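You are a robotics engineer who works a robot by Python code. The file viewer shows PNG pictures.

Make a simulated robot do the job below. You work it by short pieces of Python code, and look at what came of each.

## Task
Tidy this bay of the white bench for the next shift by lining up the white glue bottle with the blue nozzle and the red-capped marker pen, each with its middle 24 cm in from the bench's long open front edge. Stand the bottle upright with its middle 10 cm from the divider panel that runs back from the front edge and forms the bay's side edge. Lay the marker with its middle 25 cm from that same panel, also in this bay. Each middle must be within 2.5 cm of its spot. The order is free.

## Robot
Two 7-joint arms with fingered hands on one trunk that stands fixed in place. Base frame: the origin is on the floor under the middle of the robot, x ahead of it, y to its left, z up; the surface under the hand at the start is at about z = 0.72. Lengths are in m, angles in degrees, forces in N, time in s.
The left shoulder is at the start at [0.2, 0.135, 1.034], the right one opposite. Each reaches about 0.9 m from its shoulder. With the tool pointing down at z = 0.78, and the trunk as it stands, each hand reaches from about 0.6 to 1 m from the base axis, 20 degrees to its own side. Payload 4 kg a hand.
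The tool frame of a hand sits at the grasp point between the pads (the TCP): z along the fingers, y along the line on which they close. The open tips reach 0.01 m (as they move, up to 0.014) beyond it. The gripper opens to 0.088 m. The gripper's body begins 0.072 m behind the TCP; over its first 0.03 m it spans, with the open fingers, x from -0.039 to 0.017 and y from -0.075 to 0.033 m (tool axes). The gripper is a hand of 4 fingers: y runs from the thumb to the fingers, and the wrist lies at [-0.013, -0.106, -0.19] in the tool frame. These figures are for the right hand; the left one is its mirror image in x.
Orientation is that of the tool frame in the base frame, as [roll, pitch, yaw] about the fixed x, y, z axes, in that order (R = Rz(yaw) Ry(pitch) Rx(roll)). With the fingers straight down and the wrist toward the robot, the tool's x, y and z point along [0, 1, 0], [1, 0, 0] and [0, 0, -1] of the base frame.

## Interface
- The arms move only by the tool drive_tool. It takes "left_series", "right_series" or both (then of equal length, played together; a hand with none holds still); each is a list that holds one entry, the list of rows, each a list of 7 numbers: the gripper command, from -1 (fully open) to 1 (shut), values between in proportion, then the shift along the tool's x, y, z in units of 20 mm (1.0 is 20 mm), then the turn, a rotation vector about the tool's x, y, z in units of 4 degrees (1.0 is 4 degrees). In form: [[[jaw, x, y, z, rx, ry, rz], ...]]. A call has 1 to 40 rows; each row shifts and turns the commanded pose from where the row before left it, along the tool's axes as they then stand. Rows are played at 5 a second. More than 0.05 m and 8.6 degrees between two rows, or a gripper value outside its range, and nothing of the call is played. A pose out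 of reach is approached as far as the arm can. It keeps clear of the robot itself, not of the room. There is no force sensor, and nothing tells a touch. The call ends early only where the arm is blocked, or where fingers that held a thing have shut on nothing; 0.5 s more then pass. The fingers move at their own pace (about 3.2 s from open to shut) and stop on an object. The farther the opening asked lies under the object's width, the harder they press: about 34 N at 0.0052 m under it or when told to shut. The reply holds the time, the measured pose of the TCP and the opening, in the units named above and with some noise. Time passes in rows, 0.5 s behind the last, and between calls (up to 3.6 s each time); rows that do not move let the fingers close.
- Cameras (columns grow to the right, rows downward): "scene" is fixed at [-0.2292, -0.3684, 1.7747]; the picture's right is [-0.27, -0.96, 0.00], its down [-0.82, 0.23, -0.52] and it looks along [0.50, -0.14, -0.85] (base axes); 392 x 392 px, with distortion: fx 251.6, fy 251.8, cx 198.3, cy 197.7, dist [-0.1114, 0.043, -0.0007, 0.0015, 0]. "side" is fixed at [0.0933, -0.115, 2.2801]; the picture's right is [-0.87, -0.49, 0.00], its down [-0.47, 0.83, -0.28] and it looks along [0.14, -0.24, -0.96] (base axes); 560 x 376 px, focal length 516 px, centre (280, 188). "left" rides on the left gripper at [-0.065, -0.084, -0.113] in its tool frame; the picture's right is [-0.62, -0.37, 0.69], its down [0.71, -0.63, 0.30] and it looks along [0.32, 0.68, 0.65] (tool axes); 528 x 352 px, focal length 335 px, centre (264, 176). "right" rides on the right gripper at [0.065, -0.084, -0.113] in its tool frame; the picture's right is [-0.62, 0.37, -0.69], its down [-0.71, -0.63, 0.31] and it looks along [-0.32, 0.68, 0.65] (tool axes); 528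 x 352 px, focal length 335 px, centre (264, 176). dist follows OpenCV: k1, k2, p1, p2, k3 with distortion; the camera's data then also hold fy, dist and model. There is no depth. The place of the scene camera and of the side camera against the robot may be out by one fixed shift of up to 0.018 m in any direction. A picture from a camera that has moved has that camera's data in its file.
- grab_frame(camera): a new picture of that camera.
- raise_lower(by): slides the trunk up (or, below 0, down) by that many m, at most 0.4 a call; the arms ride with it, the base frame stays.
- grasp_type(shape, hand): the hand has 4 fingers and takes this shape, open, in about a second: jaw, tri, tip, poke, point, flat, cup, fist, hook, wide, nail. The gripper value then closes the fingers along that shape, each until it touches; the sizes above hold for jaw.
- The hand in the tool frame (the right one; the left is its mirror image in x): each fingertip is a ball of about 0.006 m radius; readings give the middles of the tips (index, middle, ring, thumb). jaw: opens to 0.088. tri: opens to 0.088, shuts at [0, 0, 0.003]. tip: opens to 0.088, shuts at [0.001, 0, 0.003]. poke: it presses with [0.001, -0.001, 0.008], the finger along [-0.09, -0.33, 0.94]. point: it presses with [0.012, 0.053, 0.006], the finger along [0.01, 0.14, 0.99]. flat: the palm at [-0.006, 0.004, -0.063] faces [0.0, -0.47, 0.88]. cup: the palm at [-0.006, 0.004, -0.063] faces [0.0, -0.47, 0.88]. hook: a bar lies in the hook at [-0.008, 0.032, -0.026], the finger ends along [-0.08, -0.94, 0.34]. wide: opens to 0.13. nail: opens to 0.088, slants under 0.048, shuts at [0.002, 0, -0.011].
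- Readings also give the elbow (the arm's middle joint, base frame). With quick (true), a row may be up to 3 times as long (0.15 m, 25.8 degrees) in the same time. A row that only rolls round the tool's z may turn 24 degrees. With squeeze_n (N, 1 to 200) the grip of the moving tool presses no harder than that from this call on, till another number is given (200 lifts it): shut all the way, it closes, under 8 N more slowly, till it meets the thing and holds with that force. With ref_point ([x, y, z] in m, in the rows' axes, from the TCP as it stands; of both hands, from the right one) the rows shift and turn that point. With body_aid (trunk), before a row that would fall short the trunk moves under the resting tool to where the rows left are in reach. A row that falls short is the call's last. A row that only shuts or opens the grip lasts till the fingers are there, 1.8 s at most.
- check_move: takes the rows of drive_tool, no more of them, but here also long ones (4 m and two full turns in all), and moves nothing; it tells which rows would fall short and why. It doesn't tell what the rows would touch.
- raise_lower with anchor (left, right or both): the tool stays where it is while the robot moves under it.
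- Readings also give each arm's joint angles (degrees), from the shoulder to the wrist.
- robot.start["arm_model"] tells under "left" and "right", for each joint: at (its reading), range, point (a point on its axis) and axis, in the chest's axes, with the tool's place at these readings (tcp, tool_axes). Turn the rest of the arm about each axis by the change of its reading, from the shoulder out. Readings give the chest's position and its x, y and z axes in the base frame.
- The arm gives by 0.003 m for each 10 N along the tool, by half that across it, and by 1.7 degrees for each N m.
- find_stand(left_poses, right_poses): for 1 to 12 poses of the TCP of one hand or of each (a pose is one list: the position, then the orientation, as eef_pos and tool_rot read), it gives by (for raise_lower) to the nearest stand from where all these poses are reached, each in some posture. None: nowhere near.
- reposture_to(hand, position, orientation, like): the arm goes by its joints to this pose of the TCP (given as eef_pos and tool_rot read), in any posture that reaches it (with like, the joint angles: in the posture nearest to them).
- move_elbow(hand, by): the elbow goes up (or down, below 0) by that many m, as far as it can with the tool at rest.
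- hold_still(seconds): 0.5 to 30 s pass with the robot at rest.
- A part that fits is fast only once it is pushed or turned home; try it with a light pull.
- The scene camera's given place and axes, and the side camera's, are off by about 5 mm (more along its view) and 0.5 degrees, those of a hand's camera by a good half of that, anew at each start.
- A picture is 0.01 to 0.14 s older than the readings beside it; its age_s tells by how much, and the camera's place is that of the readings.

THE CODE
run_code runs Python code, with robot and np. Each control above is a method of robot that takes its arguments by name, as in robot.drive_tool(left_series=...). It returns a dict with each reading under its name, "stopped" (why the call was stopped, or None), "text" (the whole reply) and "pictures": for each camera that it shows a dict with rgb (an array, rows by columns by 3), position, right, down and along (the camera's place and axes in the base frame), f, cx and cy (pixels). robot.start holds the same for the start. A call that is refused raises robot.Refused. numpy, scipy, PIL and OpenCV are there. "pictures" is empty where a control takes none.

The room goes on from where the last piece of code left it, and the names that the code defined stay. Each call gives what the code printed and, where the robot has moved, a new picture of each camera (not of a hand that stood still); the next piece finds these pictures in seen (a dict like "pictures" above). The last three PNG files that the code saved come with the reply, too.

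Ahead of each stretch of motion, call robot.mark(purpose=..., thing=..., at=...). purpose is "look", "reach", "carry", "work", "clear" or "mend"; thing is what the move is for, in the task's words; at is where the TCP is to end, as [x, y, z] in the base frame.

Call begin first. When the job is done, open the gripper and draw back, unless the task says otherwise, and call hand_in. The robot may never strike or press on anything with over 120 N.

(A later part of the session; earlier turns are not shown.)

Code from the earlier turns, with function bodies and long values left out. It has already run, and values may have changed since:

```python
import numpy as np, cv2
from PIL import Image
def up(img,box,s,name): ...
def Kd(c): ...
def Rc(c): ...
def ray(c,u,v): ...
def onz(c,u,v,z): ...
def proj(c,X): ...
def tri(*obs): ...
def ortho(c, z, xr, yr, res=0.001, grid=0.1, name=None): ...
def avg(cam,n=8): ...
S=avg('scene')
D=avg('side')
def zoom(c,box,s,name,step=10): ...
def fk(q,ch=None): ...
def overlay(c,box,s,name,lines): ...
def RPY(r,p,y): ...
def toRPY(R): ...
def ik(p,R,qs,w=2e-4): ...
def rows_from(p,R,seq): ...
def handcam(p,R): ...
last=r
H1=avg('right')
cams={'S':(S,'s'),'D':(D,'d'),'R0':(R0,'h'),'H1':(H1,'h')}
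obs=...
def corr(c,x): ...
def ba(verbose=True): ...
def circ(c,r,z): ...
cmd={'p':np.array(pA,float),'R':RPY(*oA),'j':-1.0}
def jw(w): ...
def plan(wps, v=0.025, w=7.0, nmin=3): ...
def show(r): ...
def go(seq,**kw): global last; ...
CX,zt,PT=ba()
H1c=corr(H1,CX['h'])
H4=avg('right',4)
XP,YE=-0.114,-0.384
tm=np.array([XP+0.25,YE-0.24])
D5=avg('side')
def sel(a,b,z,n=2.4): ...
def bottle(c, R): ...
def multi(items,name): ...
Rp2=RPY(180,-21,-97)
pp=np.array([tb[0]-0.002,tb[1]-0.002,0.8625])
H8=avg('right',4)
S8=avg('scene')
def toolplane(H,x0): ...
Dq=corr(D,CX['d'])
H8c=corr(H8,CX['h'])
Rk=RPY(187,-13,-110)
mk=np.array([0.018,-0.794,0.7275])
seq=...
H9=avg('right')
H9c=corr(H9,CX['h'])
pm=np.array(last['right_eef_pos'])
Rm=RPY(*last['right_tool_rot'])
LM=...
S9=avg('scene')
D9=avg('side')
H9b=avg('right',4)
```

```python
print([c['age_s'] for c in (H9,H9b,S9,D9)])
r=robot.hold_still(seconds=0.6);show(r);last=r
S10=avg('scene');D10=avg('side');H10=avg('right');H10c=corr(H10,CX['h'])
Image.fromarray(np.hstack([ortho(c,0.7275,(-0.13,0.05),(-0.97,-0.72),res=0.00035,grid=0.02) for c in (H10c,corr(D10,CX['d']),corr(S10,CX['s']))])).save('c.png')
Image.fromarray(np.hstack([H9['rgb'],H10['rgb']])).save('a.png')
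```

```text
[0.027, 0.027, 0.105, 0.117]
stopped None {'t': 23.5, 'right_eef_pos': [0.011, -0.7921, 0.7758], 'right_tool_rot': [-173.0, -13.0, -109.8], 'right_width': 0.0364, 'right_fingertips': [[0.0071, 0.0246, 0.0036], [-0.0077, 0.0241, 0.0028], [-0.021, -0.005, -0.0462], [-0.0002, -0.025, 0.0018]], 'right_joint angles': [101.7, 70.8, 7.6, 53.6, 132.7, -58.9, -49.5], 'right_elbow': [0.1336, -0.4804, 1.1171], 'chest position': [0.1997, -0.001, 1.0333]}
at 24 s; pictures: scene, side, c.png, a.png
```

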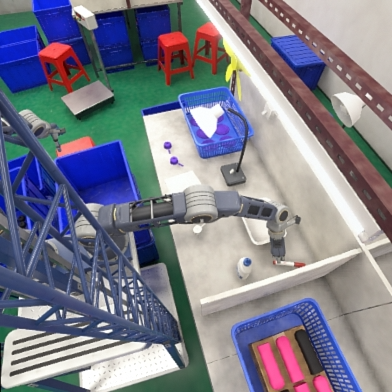

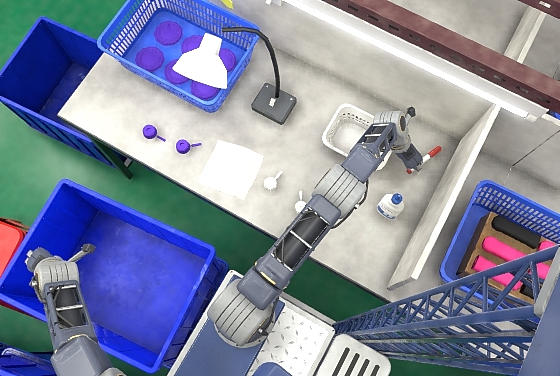

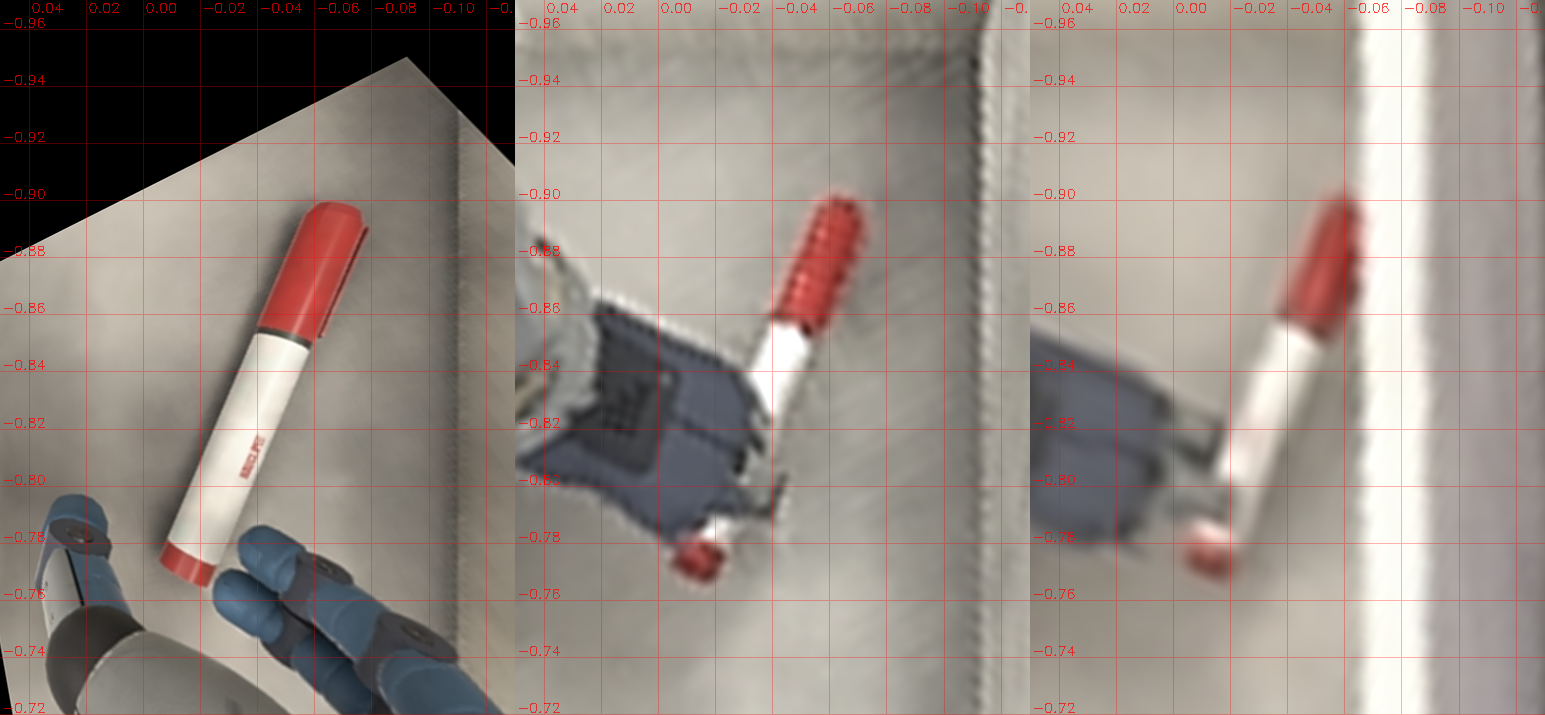

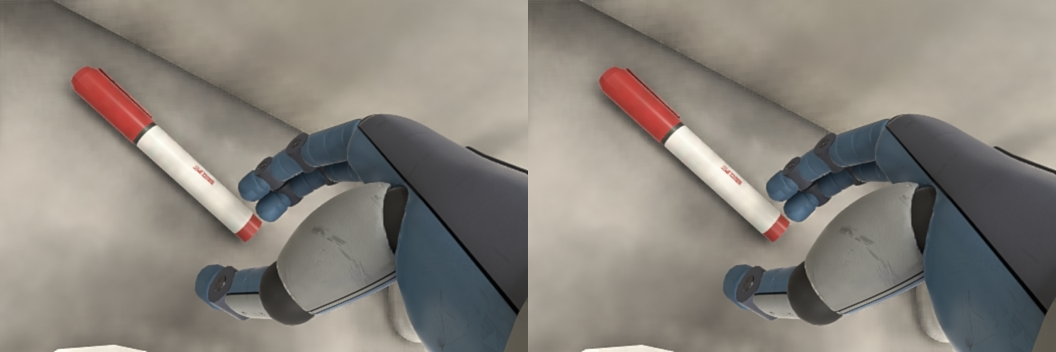

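```python
multi([(H10c,(60,55,275,250),4,[])],'a.png')
zoom(D10,(370,135,450,225),11,'b.png');zoom(S10,(230,245,310,285),14,'c.png')
def redblobs(c,box):
    x0,y0,x1,y1=box;im=c['rgb'][y0:y1,x0:x1].astype(float);w=im[...,0]-(im[...,1]+im[...,2])/2
    n,lab=cv2.connectedComponents((w>35).astype(np.uint8));o=[]
    for i in range(1,n):
        v,u=np.nonzero(lab==i)
        if len(u)>4:o.append((round(u.mean()+x0,2),round(v.mean()+y0,2),len(u)))
    return o
print(redblobs(H10,(60,55,275,250)),redblobs(D10,(400,135,450,185)),redblobs(S10,(260,250,310,275)))
for pitch,roll in [(-13,187),(-18,182),(-20,180),(-22,180),(-25,180)]:
    print(pitch,roll,ik(np.array([-0.0395,-0.8335,0.732]),RPY(roll,pitch,-112.5),np.array(last['right_joint angles'])))
```

```text
[(np.float64(110.69), np.float64(101.35), 2972), (np.float64(203.79), np.float64(175.26), 114), (np.float64(249.17), np.float64(228.39), 391)] [(np.float64(434.65), np.float64(150.9), 104), (np.float64(409.0), np.float64(171.0), 21)] [(np.float64(274.0), np.float64(261.8), 10), (np.float64(299.2), np.float64(264.31), 59)]
-13 187 (array([102.7184,  93.2991,   8.7121,  12.5218, 136.8441, -69.5887,
       -64.3023]), np.float64(0.10505991568613711))
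-18 182 (array([100.746 ,  94.3416,   5.8932,  12.5909, 132.8574, -69.2749,
       -57.7147]), np.float64(0.04876678504473531))
-20 180 (array([ 99.9586,  94.8084,   4.655 ,  12.6504, 131.337 , -69.2773,
       -54.8783]), np.float64(0.03277916653100996))
-22 180 (array([ 99.8818,  92.6499,   3.8988,  17.7873, 130.2711, -66.7055,
       -50.9253]), np.float64(0.001004830981985174))
-25 180 (array([ 99.4946,  87.3073,   1.4583,  30.2229, 128.2963, -60.1469,
       -42.434 ]), np.float64(0.0001635113801998979))
at 24 s; pictures: a.png, b.png, c.png
```

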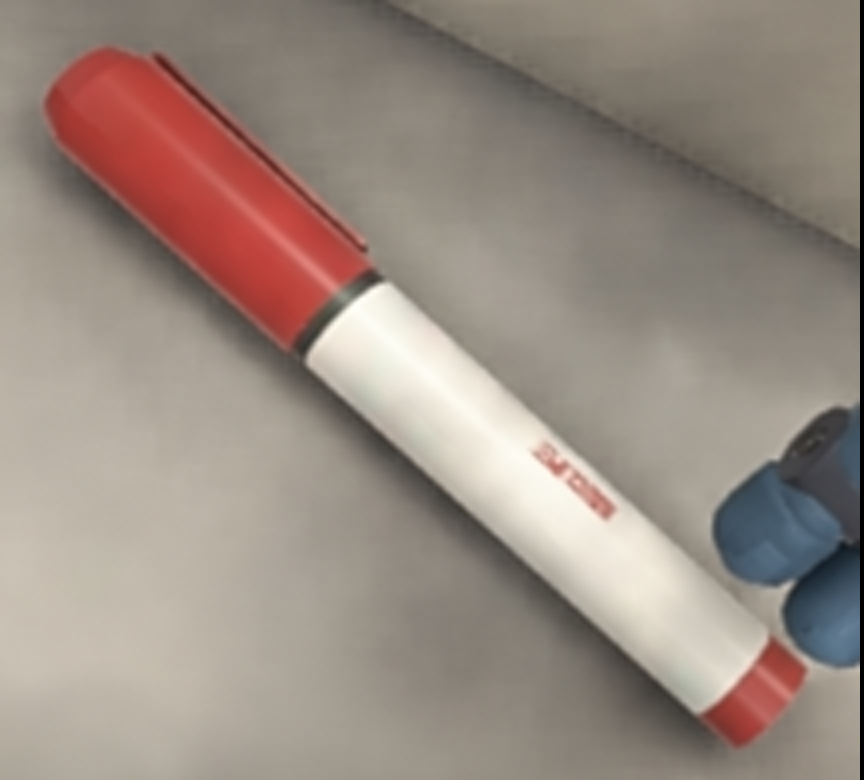

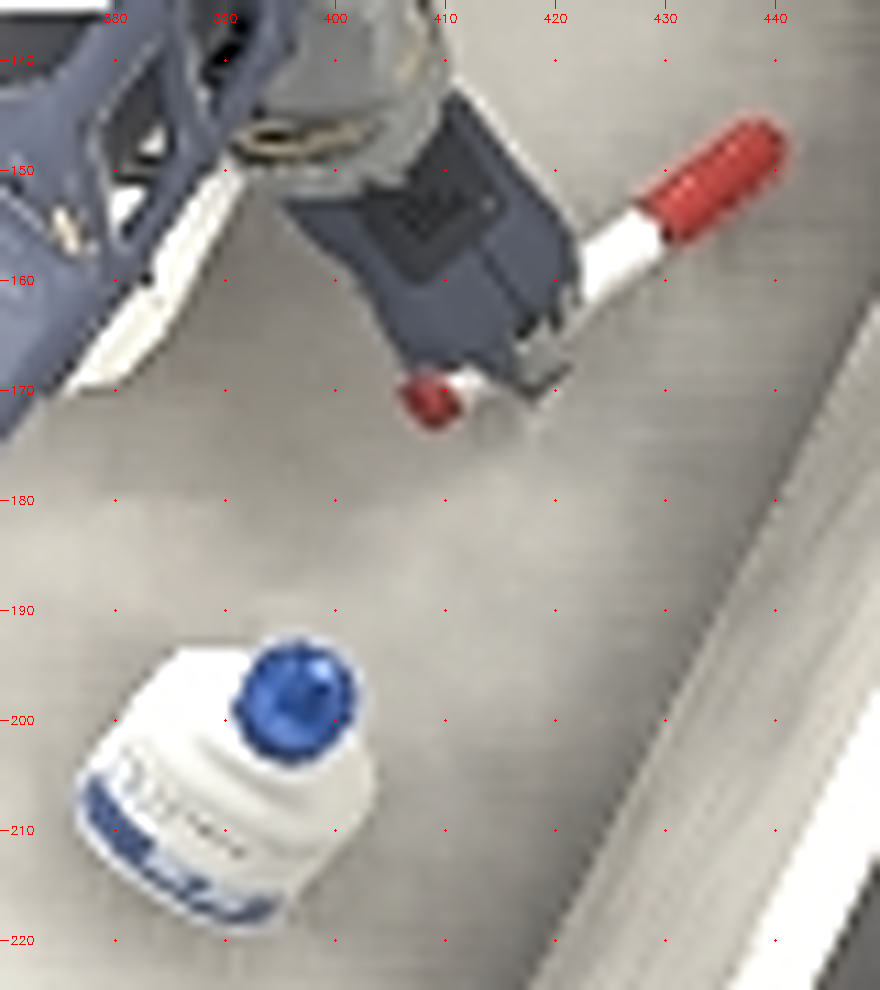

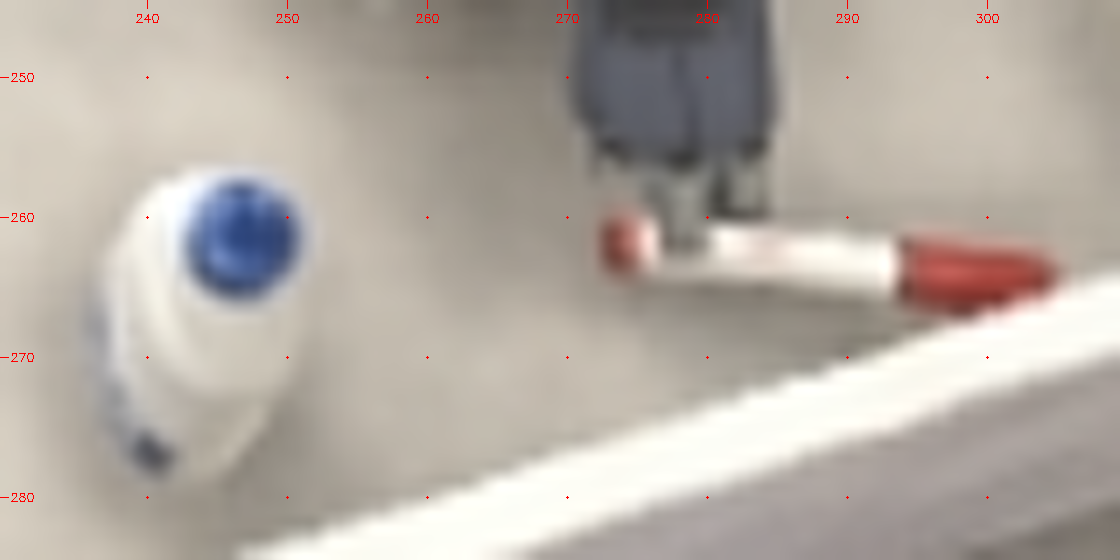

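```python
cams['H10']=(H10,'h');cams['H8']=(H8,'h')
obs['cap2']=(0.0095,{'H10':(110.0,101.0),'D':(434.65,150.9)})
obs['mj2']=(0.009,{'H10':(60+343/4-.5,55+318/4-.5),'D':(428.3,155.6),'S':(292.9,263.6)})
obs['end2']=(0.009,{'H10':(60+754/4-.5,55+692/4-.5),'D':(409,171),'S':(273.9,261.8)})
obs['tip2']=(None,{'H8':(278,215),'D':(398.3,195.7),'S':(247.6,261.0)})
b1=redblobs(H1,(180,180,215,225));b2=redblobs(D,(400,145,420,165));b3=redblobs(S,(275,248,292,260));print(b1,b2,b3)
obs['cap1']=(0.0095,{'H1':b1[0][:2],'D':b2[0][:2],'S':b3[0][:2]})
CX,zt,PT=ba()
H10c=corr(H10,CX['h'])
a=onz(H10c,*obs['mj2'][1]['H10'],zt+.009);e=onz(H10c,*obs['end2'][1]['H10'],zt+.009)
dm=(e-a)/np.linalg.norm(e-a);tail=onz(H10c,60+773/4-.5,55+711/4-.5,zt+.009);head=onz(H10c,60+75/4-.5,55+72/4-.5,zt+.009)
mc=(tail+head)/2;print(tail,head,mc,np.linalg.norm(tail-head),np.degrees(np.arctan2(-dm[1],-dm[0])))
print('dia',np.hypot(387-305,282-362)/4/334.6*np.dot(a-H10c['position'],H10c['along']))
for pitch,yaw,off in [(-20,-108,.01),(-22,-110,.008),(-18,-106,.012)]:
    print(pitch,yaw,ik(mc+dm*off+[0,0,.003],RPY(180,pitch,yaw),np.array(last['right_joint angles'])))
print('panel',onz(H10c,53,0,zt),onz(H10c,300,131,zt),onz(corr(H8,CX['h']),220,214,zt),onz(corr(H1,CX['h']),393,350,zt))
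```

```text
[(np.float64(198.3), np.float64(201.98), 561)] [(np.float64(410.16), np.float64(154.11), 100)] [(np.float64(283.08), np.float64(254.41), 63)]
rms 0.45720629571765176 max 2.419700975811338 zt 0.7205323273520521 0.0027009357747480225
[[ 0.0074 -0.0015 -0.0025 -0.0004 -0.0014 -0.0053]
 [ 0.0034  0.002   0.0022 -0.0064 -0.0051  0.0002]
 [ 0.0005  0.001  -0.     -0.0006 -0.0039  0.0011]]
p1 [ 0.5698 -0.5687  0.7213] [0.0024 0.0022 0.003 ]
p2 [ 0.4125 -0.5906  0.7218] [0.0017 0.0018 0.0031]
p3 [ 0.3928 -0.4362  0.7217] [0.0017 0.0016 0.0031]
p4 [ 0.5501 -0.4122  0.7214] [0.0024 0.0019 0.003 ]
k1 [ 0.7745 -0.4809  0.742 ] [0.0044 0.0026 0.0047]
k2 [ 0.6539 -0.4904  0.7421] [0.0038 0.0023 0.0047]
s1 [ 0.7149 -0.4806  0.7238] [0.0042 0.0025 0.0049]
s2 [ 0.6082 -0.5278  0.7234] [0.0037 0.0024 0.0052]
w1 [ 0.3476 -0.5214  0.7362] [0.0026 0.0026 0.008 ]
sw [ 0.4723 -0.752   0.7653] [0.0025 0.0028 0.0043]
tc [ 1.0743 -0.3826  0.7204] [0.0053 0.0037 0.0031]
tip [ 0.0115 -0.9015  0.895 ] [0.0016 0.002  0.003 ]
mj [ 0.0154 -0.8016  0.7369] [0.0016 0.0019 0.0031]
ml [ 0.0292 -0.7618  0.7376] [0.0014 0.0017 0.0031]
me [ 0.043  -0.7265  0.7361] [0.0013 0.0016 0.0031]
cor [-0.114  -0.9534  0.7206] [0.0021 0.0023 0.003 ]
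capc [ 0.0116 -0.9013  0.8673] [0.0018 0.002  0.0035]
cap2 [-0.0574 -0.8751  0.7302] [0.0018 0.0016 0.0029]
mj2 [-0.0461 -0.8502  0.7302] [0.0017 0.0015 0.0029]
end2 [-0.0139 -0.7734  0.7296] [0.0014 0.0015 0.0027]
tip2 [-0.0116 -0.6235  0.8928] [0.0022 0.0015 0.0032]
cap1 [ 0.0063 -0.8262  0.73  ] [0.0015 0.0019 0.0031]
[-0.012  -0.7695  0.7295] [-0.0669 -0.8968  0.7295] [-0.0394 -0.8332  0.7295] 0.13860075146454337 -113.1543380171211
dia 0.01698971169196381
-20 -108 (array([100.379 ,  83.9733,   2.6444,  36.1242, 128.4109, -58.3924,
       -47.8164]), np.float64(9.686166544022984e-05))
-22 -110 (array([ 99.9267,  84.4445,   1.9276,  35.5958, 128.2516, -58.5364,
       -44.6717]), np.float64(9.540088833101235e-05))
-18 -106 (array([100.808 ,  83.6311,   3.3629,  36.4126, 128.5688, -58.4183,
       -51.0372]), np.float64(0.0001016641062412852))
panel [-0.1167 -0.933   0.7205] [-0.1152 -0.741   0.7205] [-0.1147 -0.624   0.7205] [-0.1131 -0.5606  0.7205]
at 24 s; pictures: none, as the robot has not moved
```

```python
Rk=RPY(180,-20.5,-109)
gk=mc+dm*0.009;gk[2]=0.7297
pk=gk-0.003*Rk[:,2]+np.array([0.001,-0.0005,0])
robot.mark(purpose='reach',thing='red-capped marker pen',at=[float(x) for x in pk])
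go(plan([(pk+[0.004,0.005,0.028],Rk,jw(0.038)),(pk,Rk,jw(0.038))],v=0.013))
H11=avg('right');H11c=corr(H11,CX['h']);D11=avg('side',3)
pm=np.array(last['right_eef_pos']);Rm=RPY(*last['right_tool_rot'])
print([pm+Rm@np.array(f) for f in last['right_fingertips']])
overlay(H11c,(60,80,400,352),3,'b.png',[([tail,mc,head],(0,255,0))]+[([pm+Rm@np.array(f)],(0,255,255)) for f in last['right_fingertips']])
```

```text
9 rows; cmd [-0.0346 -0.8244  0.7325] [ 180.   -20.5 -109. ]
stopped None {'t': 25.6, 'right_eef_pos': [-0.0352, -0.8265, 0.7321], 'right_tool_rot': [179.8, -20.5, -108.9], 'right_width': 0.0372, 'right_fingertips': [[0.007, 0.0243, 0.0039], [-0.0077, 0.0241, 0.0028], [-0.021, -0.005, -0.0462], [-0.0002, -0.025, 0.0018]], 'right_joint angles': [100.6, 84.9, 3.3, 34.3, 127.8, -59.4, -47.4], 'right_elbow': [0.1343, -0.4924, 1.0323], 'chest position': [0.1997, -0.001, 1.0334]}
[array([-0.0608, -0.8261,  0.731 ]), array([-0.056 , -0.8128,  0.7269]), array([-0.0187, -0.7943,  0.768 ]), array([-0.0117, -0.835 ,  0.7303])]
at 26 s; pictures: scene, right, side, b.png
```

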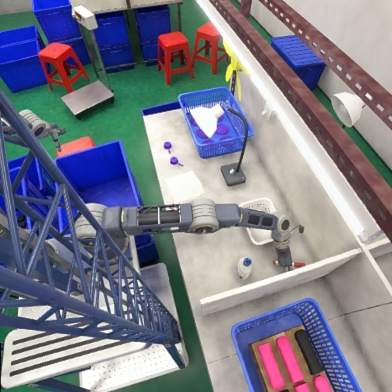

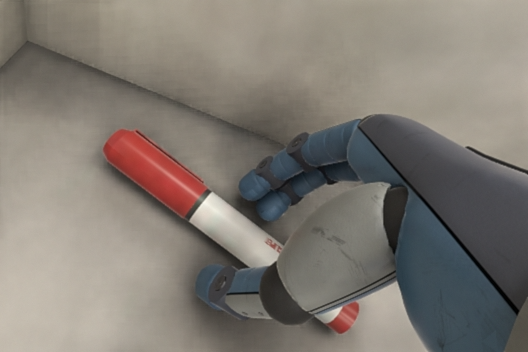

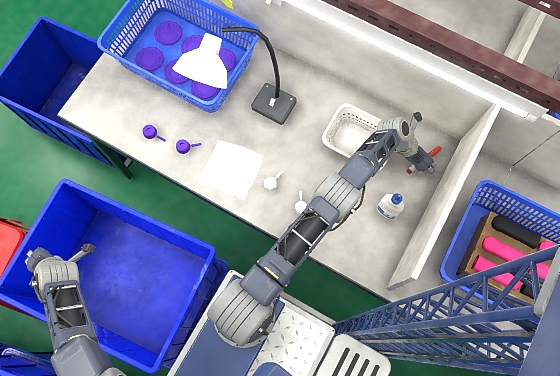

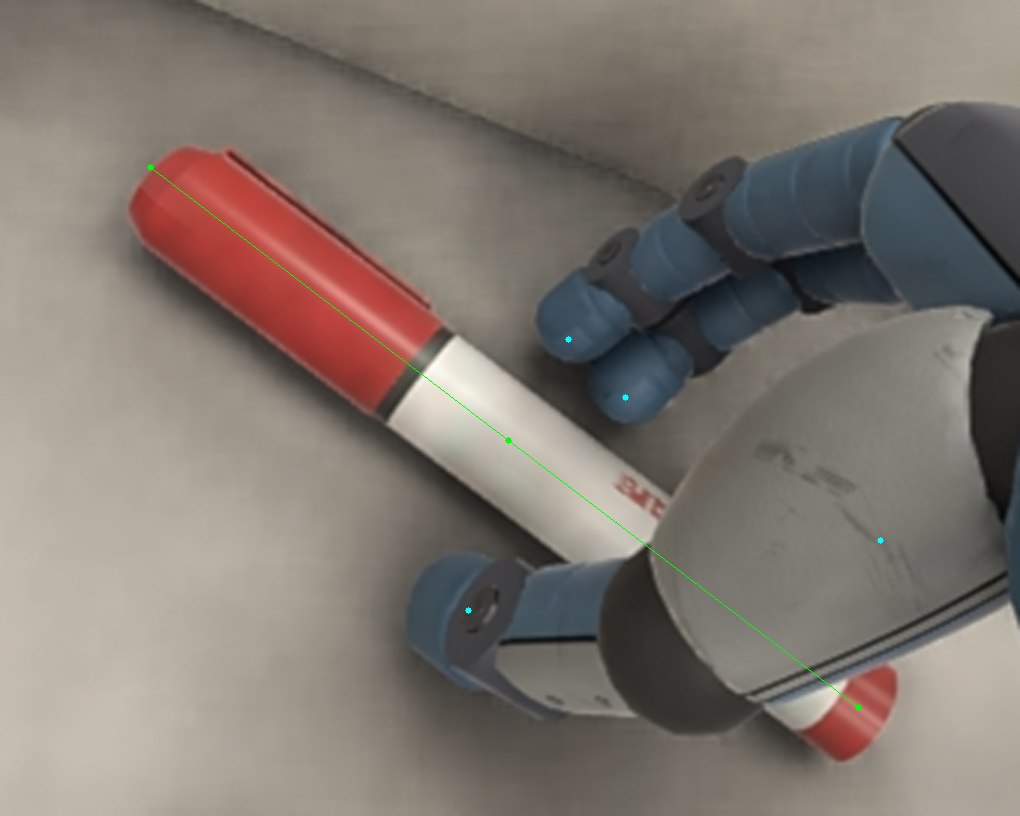

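```python
go([(cmd['p'],cmd['R'],1.0)],squeeze_n=10)
H12=avg('right',3);pkm=np.array(last['right_eef_pos']);Rkm=RPY(*last['right_tool_rot'])
if last['right_width']>0.006:
    robot.mark(purpose='carry',thing='red-capped marker pen',at=[float(tm[0]),float(tm[1]),0.733])
    go(plan([(pk+[0,0.001,0.018],Rk,1),(pk+[0.002,0.012,0.05],Rk,1)],v=0.012))
H13=avg('right',3)
Image.fromarray(cv2.resize(np.hstack([H12['rgb'][80:,60:400],H13['rgb'][80:,60:400]]),None,fx=2,fy=2)).save('a.png')
```

```text
1 rows; cmd [-0.0346 -0.8244  0.7325] [ 180.   -20.5 -109. ]
stopped None {'t': 27.7, 'right_eef_pos': [-0.0349, -0.8267, 0.7317], 'right_tool_rot': [179.7, -20.6, -108.8], 'right_width': 0.0125, 'right_fingertips': [[0.0076, 0.0093, 0.0025], [-0.0076, 0.011, 0.0018], [-0.0207, -0.0049, -0.0501], [0.0, -0.0142, 0.0023]], 'right_joint angles': [100.6, 84.9, 3.3, 34.3, 127.8, -59.4, -47.4], 'right_elbow': [0.1343, -0.4924, 1.0323], 'chest position': [0.1997, -0.001, 1.0333]}
7 rows; cmd [-0.0326 -0.8124  0.7825] [ 180.   -20.5 -109. ]
stopped None {'t': 29.6, 'right_eef_pos': [-0.0334, -0.8125, 0.7833], 'right_tool_rot': [179.8, -20.5, -108.8], 'right_width': 0.0116, 'right_fingertips': [[0.0076, 0.0093, 0.0025], [-0.0073, 0.011, 0.0023], [-0.0218, -0.0034, -0.0546], [0.0, -0.0142, 0.0023]], 'right_joint angles': [100.9, 74.2, 3.1, 48.4, 126.5, -57.4, -44.2], 'right_elbow': [0.1333, -0.4867, 1.0967], 'chest position': [0.1997, -0.0011, 1.0333]}
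at 30 s; pictures: scene, right, side, a.png
```

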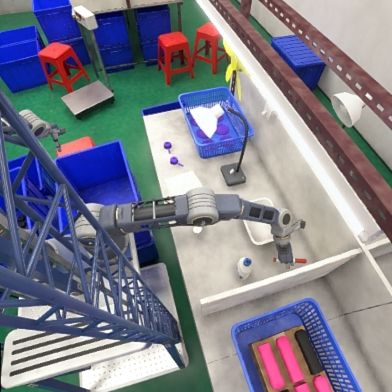

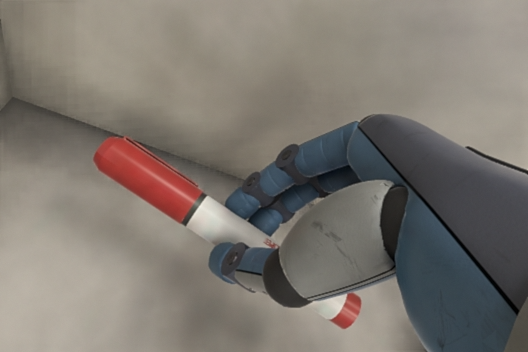

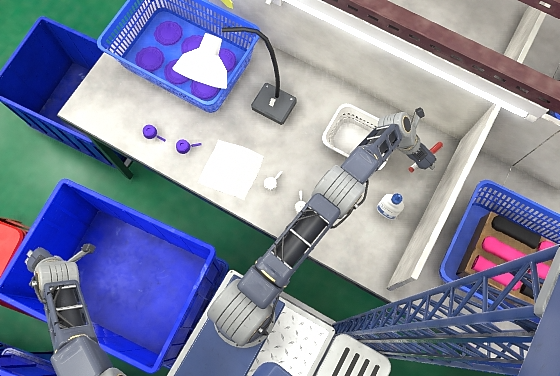

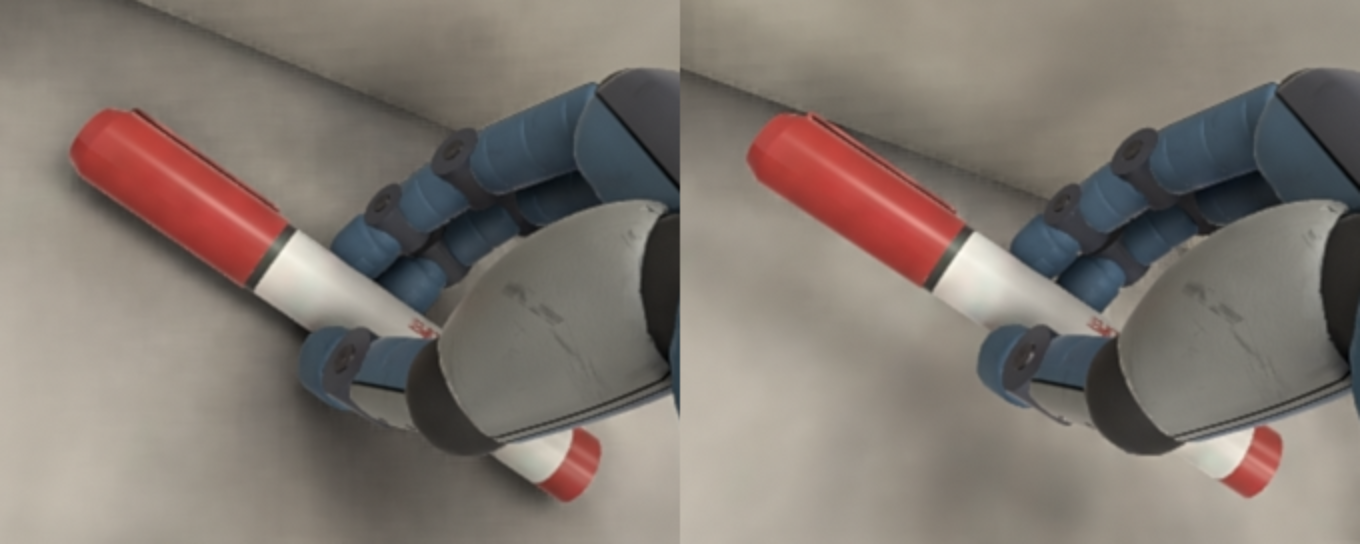

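```python
H12c=corr(H12,CX['h'])
tl=onz(H12c,60+580/2,80+470/2,zt+.009);hd=onz(H12c,60+88/2,80+130/2,zt+.009)
mcg=(tl+hd)/2;ang=np.degrees(np.arctan2(*(hd-tl)[[1,0]]));print(mcg,ang,np.linalg.norm(tl-hd))
off=Rkm.T@(mcg-pkm);print(off)
yawp=-109+(-90-ang);Rq=RPY(180,-20.5,yawp)
pq=np.array([tm[0],tm[1],0])-Rq@off;pq[2]=0.7328;print(pq,yawp)
go(plan([([0.02,-0.79,0.818],RPY(180,-20.5,-105),1),([0.108,-0.70,0.822],RPY(180,-20.5,-97),1),([pq[0]-0.002,pq[1]+0.008,0.80],Rq,1),(pq+[0,0.008,0.016],Rq,1)],v=0.022))
H14=avg('right',3);D14=avg('side');S14=avg('scene')
Image.fromarray(cv2.resize(np.hstack([H13['rgb'][80:,60:400],H14['rgb'][80:,60:400]]),None,fx=2,fy=2)).save('a.png')
Image.fromarray(np.hstack([ortho(c,0.745,(-0.15,0.3),(-0.8,-0.35),res=0.0006,grid=0.05) for c in (corr(D14,CX['d']),corr(S14,CX['s']))])).save('b.png')
```

```text
[-0.0359 -0.8324  0.7295] -110.21839742484934 0.1379698344707299
[ 0.0046 -0.0009  0.004 ]
[ 0.135  -0.6183  0.7328] -88.78160257515066
18 rows; cmd [ 0.135  -0.6103  0.7488] [180.     -20.5    -88.7816]
stopped None {'t': 33.7, 'right_eef_pos': [0.1332, -0.6108, 0.7489], 'right_tool_rot': [179.9, -20.4, -88.9], 'right_width': 0.0109, 'right_fingertips': [[0.0082, 0.0093, 0.0038], [-0.0073, 0.011, 0.0023], [-0.0218, -0.0034, -0.0546], [0.0, -0.0142, 0.0023]], 'right_joint angles': [74.4, 52.2, -12.1, 118.6, 83.7, -30.2, 18.7], 'right_elbow': [0.274, -0.4329, 1.2246], 'chest position': [0.1999, -0.0009, 1.0335]}
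at 34 s; pictures: scene, right, side, a.png, b.png
```

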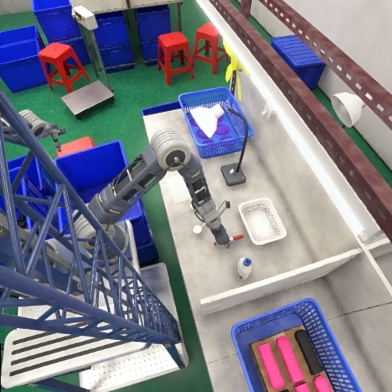

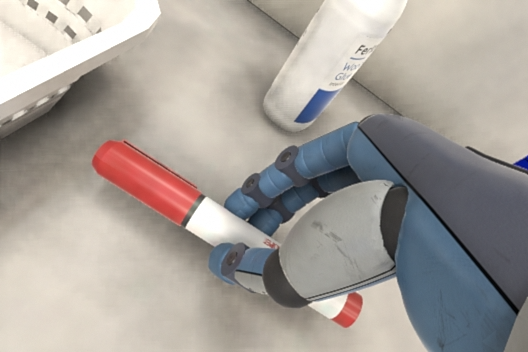

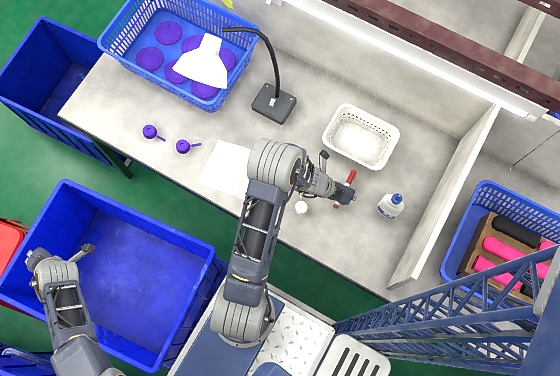

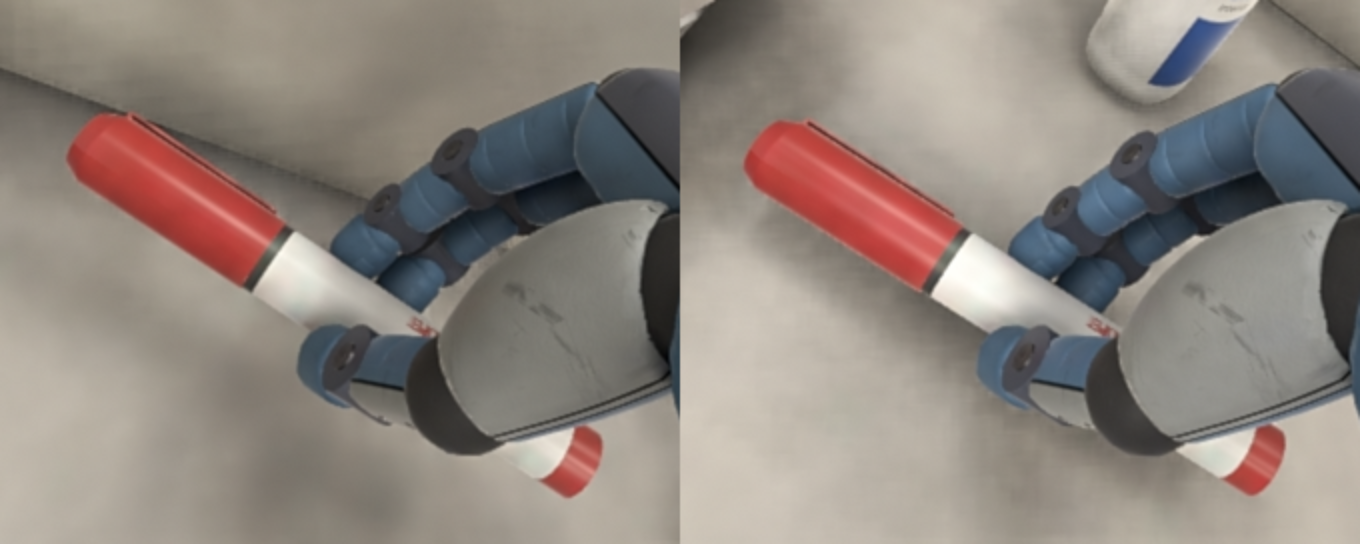

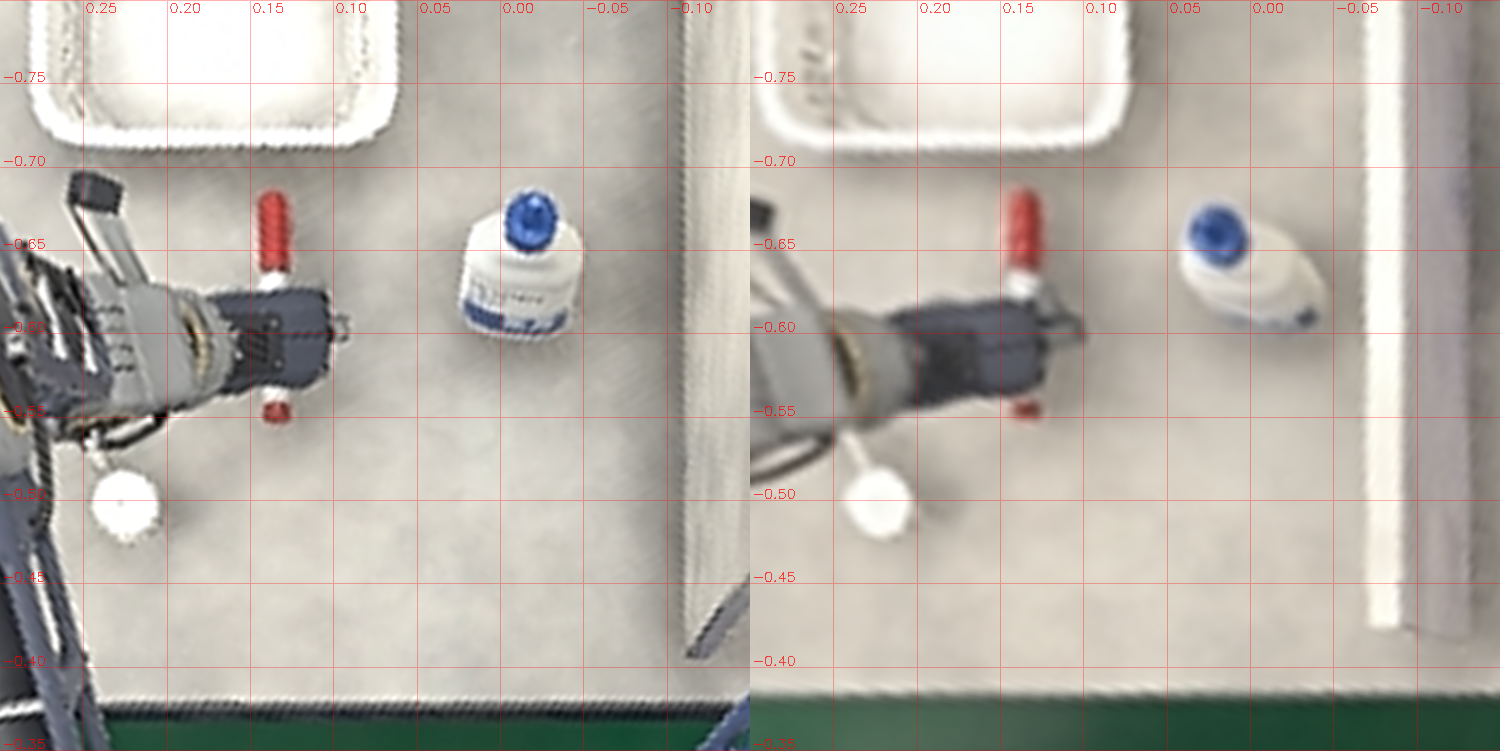

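```python
pq2=pq+[0.001,0,-0.0012]
go(plan([(pq2+[0,0.001,0.006],Rq,1),(pq2,Rq,1)],v=0.008))
pe=np.array([0.15,-0.55,0.90])
robot.mark(purpose='clear',thing='red-capped marker pen',at=[float(x) for x in pe])
go([(pq2,Rq,jw(0.04))])
go(plan([(pq2+[0,0.005,0.035],Rq,jw(0.045)),(pe,Rq,-1)],v=0.025))
H15=avg('right',4);D15=avg('side');S15=avg('scene')
Image.fromarray(np.hstack([ortho(c,zt,(-0.15,0.3),(-0.8,-0.35),res=0.0006,grid=0.05) for c in (corr(D15,CX['d']),corr(S15,CX['s']))])).save('b.png')
```

```text
5 rows; cmd [ 0.136  -0.6183  0.7316] [180.     -20.5    -88.7816]
stopped None {'t': 34.9, 'right_eef_pos': [0.1349, -0.6178, 0.7338], 'right_tool_rot': [179.8, -20.4, -88.9], 'right_width': 0.0109, 'right_fingertips': [[0.0082, 0.0093, 0.0038], [-0.0073, 0.011, 0.0023], [-0.0218, -0.0034, -0.0546], [0.0, -0.0142, 0.0023]], 'right_joint angles': [74.4, 55.1, -11.9, 116.1, 83.9, -30.3, 19.4], 'right_elbow': [0.277, -0.4418, 1.2105], 'chest position': [0.1999, -0.0008, 1.0336]}
1 rows; cmd [ 0.136  -0.6183  0.7316] [180.     -20.5    -88.7816]
stopped None {'t': 36.4, 'right_eef_pos': [0.137, -0.6176, 0.7322], 'right_tool_rot': [179.7, -20.4, -88.9], 'right_width': 0.0431, 'right_fingertips': [[0.0076, 0.0261, 0.0024], [-0.0074, 0.0311, 0.0013], [-0.0214, -0.0065, -0.0472], [0.0, -0.0262, 0.0016]], 'right_joint angles': [74.2, 55.1, -11.8, 116.0, 84.1, -30.4, 19.1], 'right_elbow': [0.281, -0.4426, 1.2106], 'chest position': [0.2, -0.0008, 1.0335]}
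10 rows; cmd [ 0.15 -0.55  0.9 ] [180.     -20.5    -88.7816]
stopped None {'t': 38.9, 'right_eef_pos': [0.1495, -0.5517, 0.8997], 'right_tool_rot': [179.9, -20.4, -89.0], 'right_width': 0.0869, 'right_fingertips': [[0.0073, 0.0464, 0.0025], [-0.0072, 0.0501, 0.0039], [-0.0214, -0.0065, -0.0472], [-0.0001, -0.0514, 0.001]], 'right_joint angles': [70.8, 23.8, -11.7, 132.5, 104.3, -36.1, -7.0], 'right_elbow': [0.2507, -0.3065, 1.3518], 'chest position': [0.1999, -0.0007, 1.0335]}
at 39 s; pictures: scene, right, side, b.png
```

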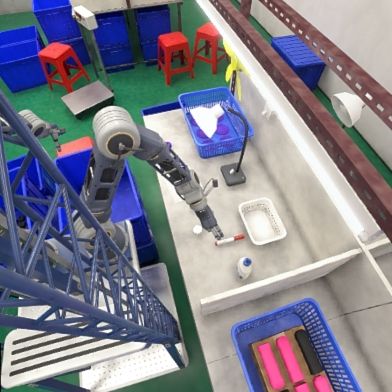

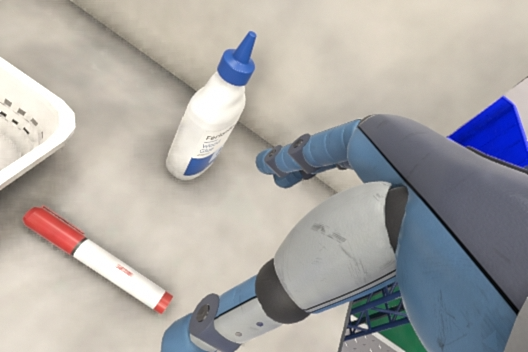

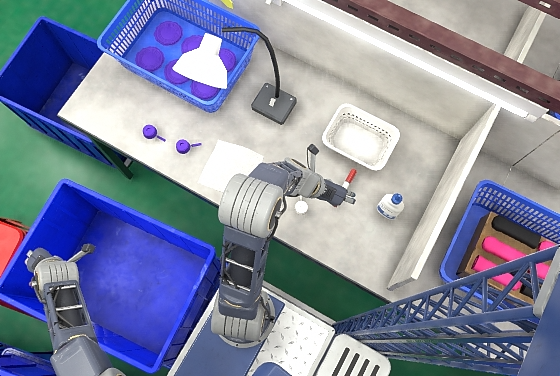

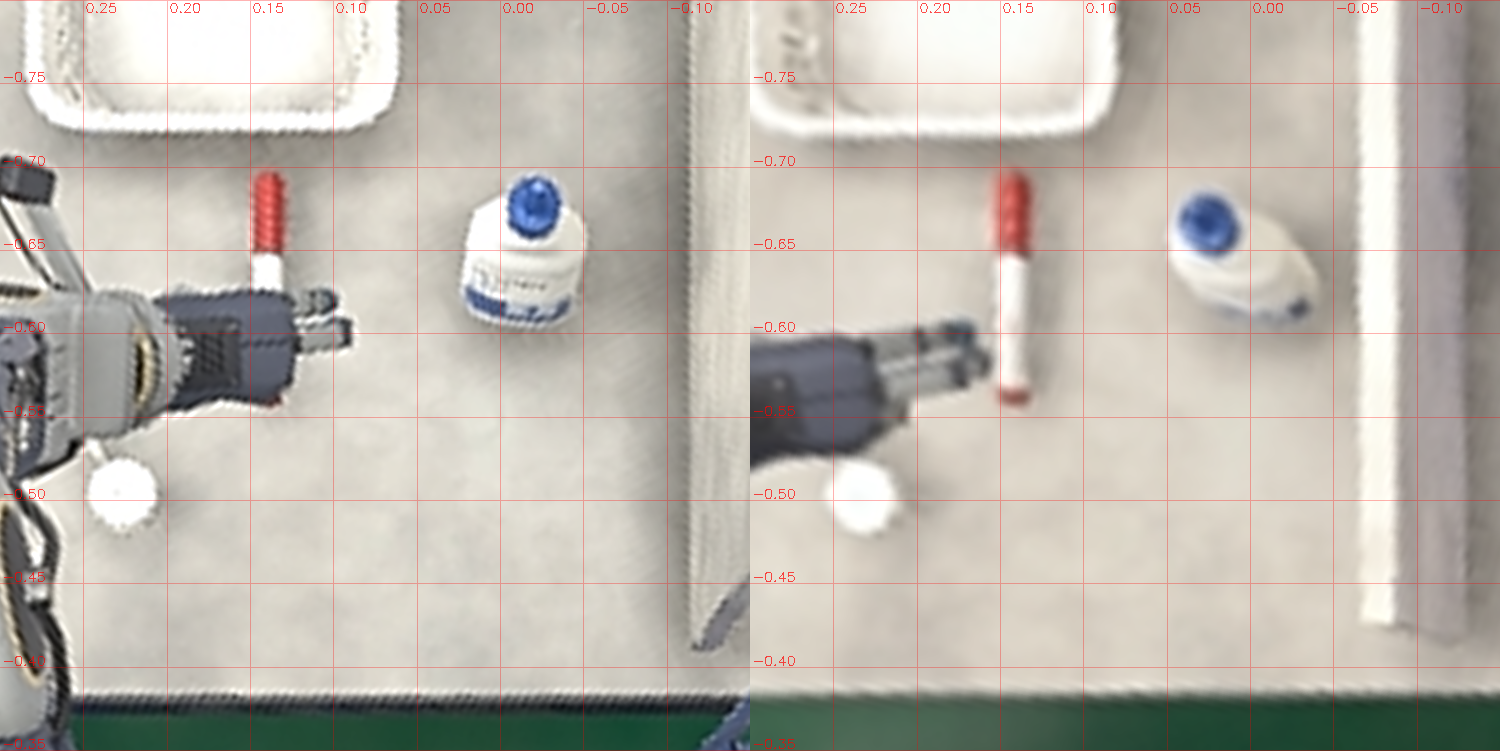

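```python
H16=avg('right',4);Hc=corr(H16,CX['h']);D16=avg('side');Dc=corr(D16,CX['d'])
print('change',np.abs(H16['rgb'].astype(int)-H15['rgb']).max())
m=(onz(Hc,27,214,zt+.009)+onz(Hc,167,305,zt+.009))/2
bt,res=tri((Hc,252,33),(Dc,398.3,195.7),(corr(S15,CX['s']),247.6,261.0))
px=onz(Hc,335,191,zt)[0];print('panel',px,onz(Hc,70,0,zt)[0],res)
print('marker: panel %.3f front %.3f'%(m[0]-px,YE-m[1]));print('bottle: panel %.3f front %.3f tip z %.3f'%(bt[0]-px,YE-bt[1],bt[2]))
Image.fromarray(np.vstack([np.hstack([D['rgb'],D16['rgb']]),np.hstack([cv2.absdiff(D['rgb'],D16['rgb']),cv2.absdiff(D5['rgb'],D16['rgb'])])])).save('a.png')
```

```text
change 7
panel -0.11312223105016475 -0.11482426351178224 [0.0036, 0.0031, 0.0039]
marker: panel 0.254 front 0.242
bottle: panel 0.101 front 0.241 tip z 0.892
at 39 s; pictures: a.png
```

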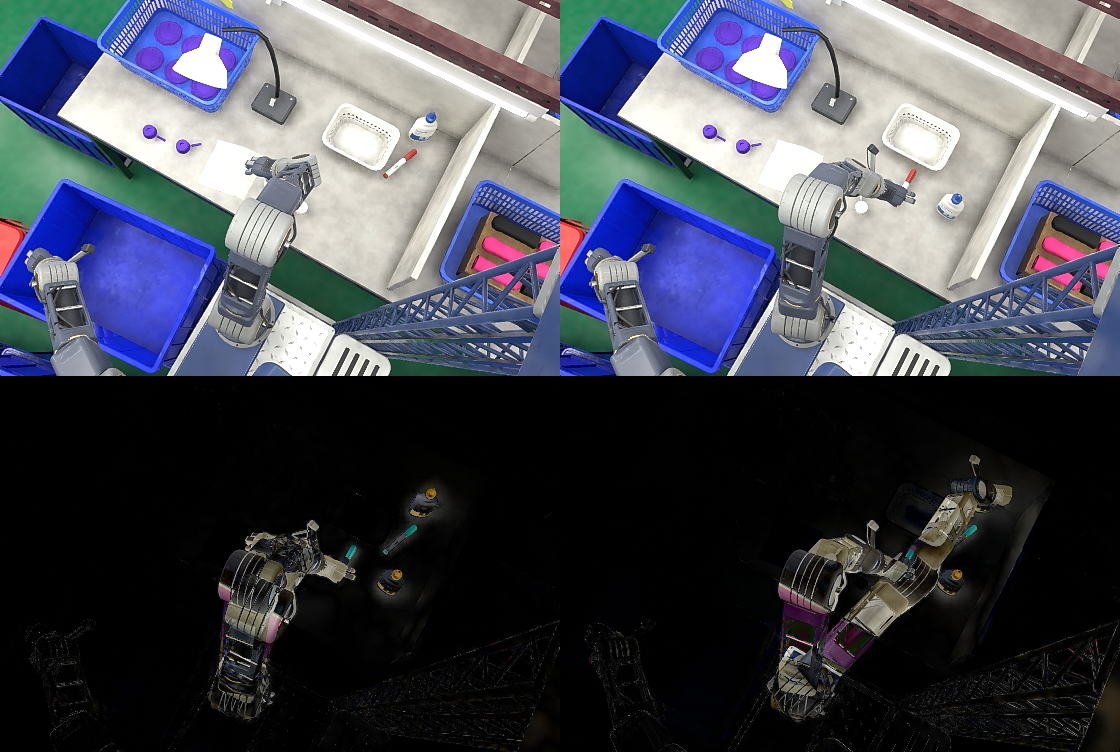

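Request:
hand_in()

```text
Handed in.
```

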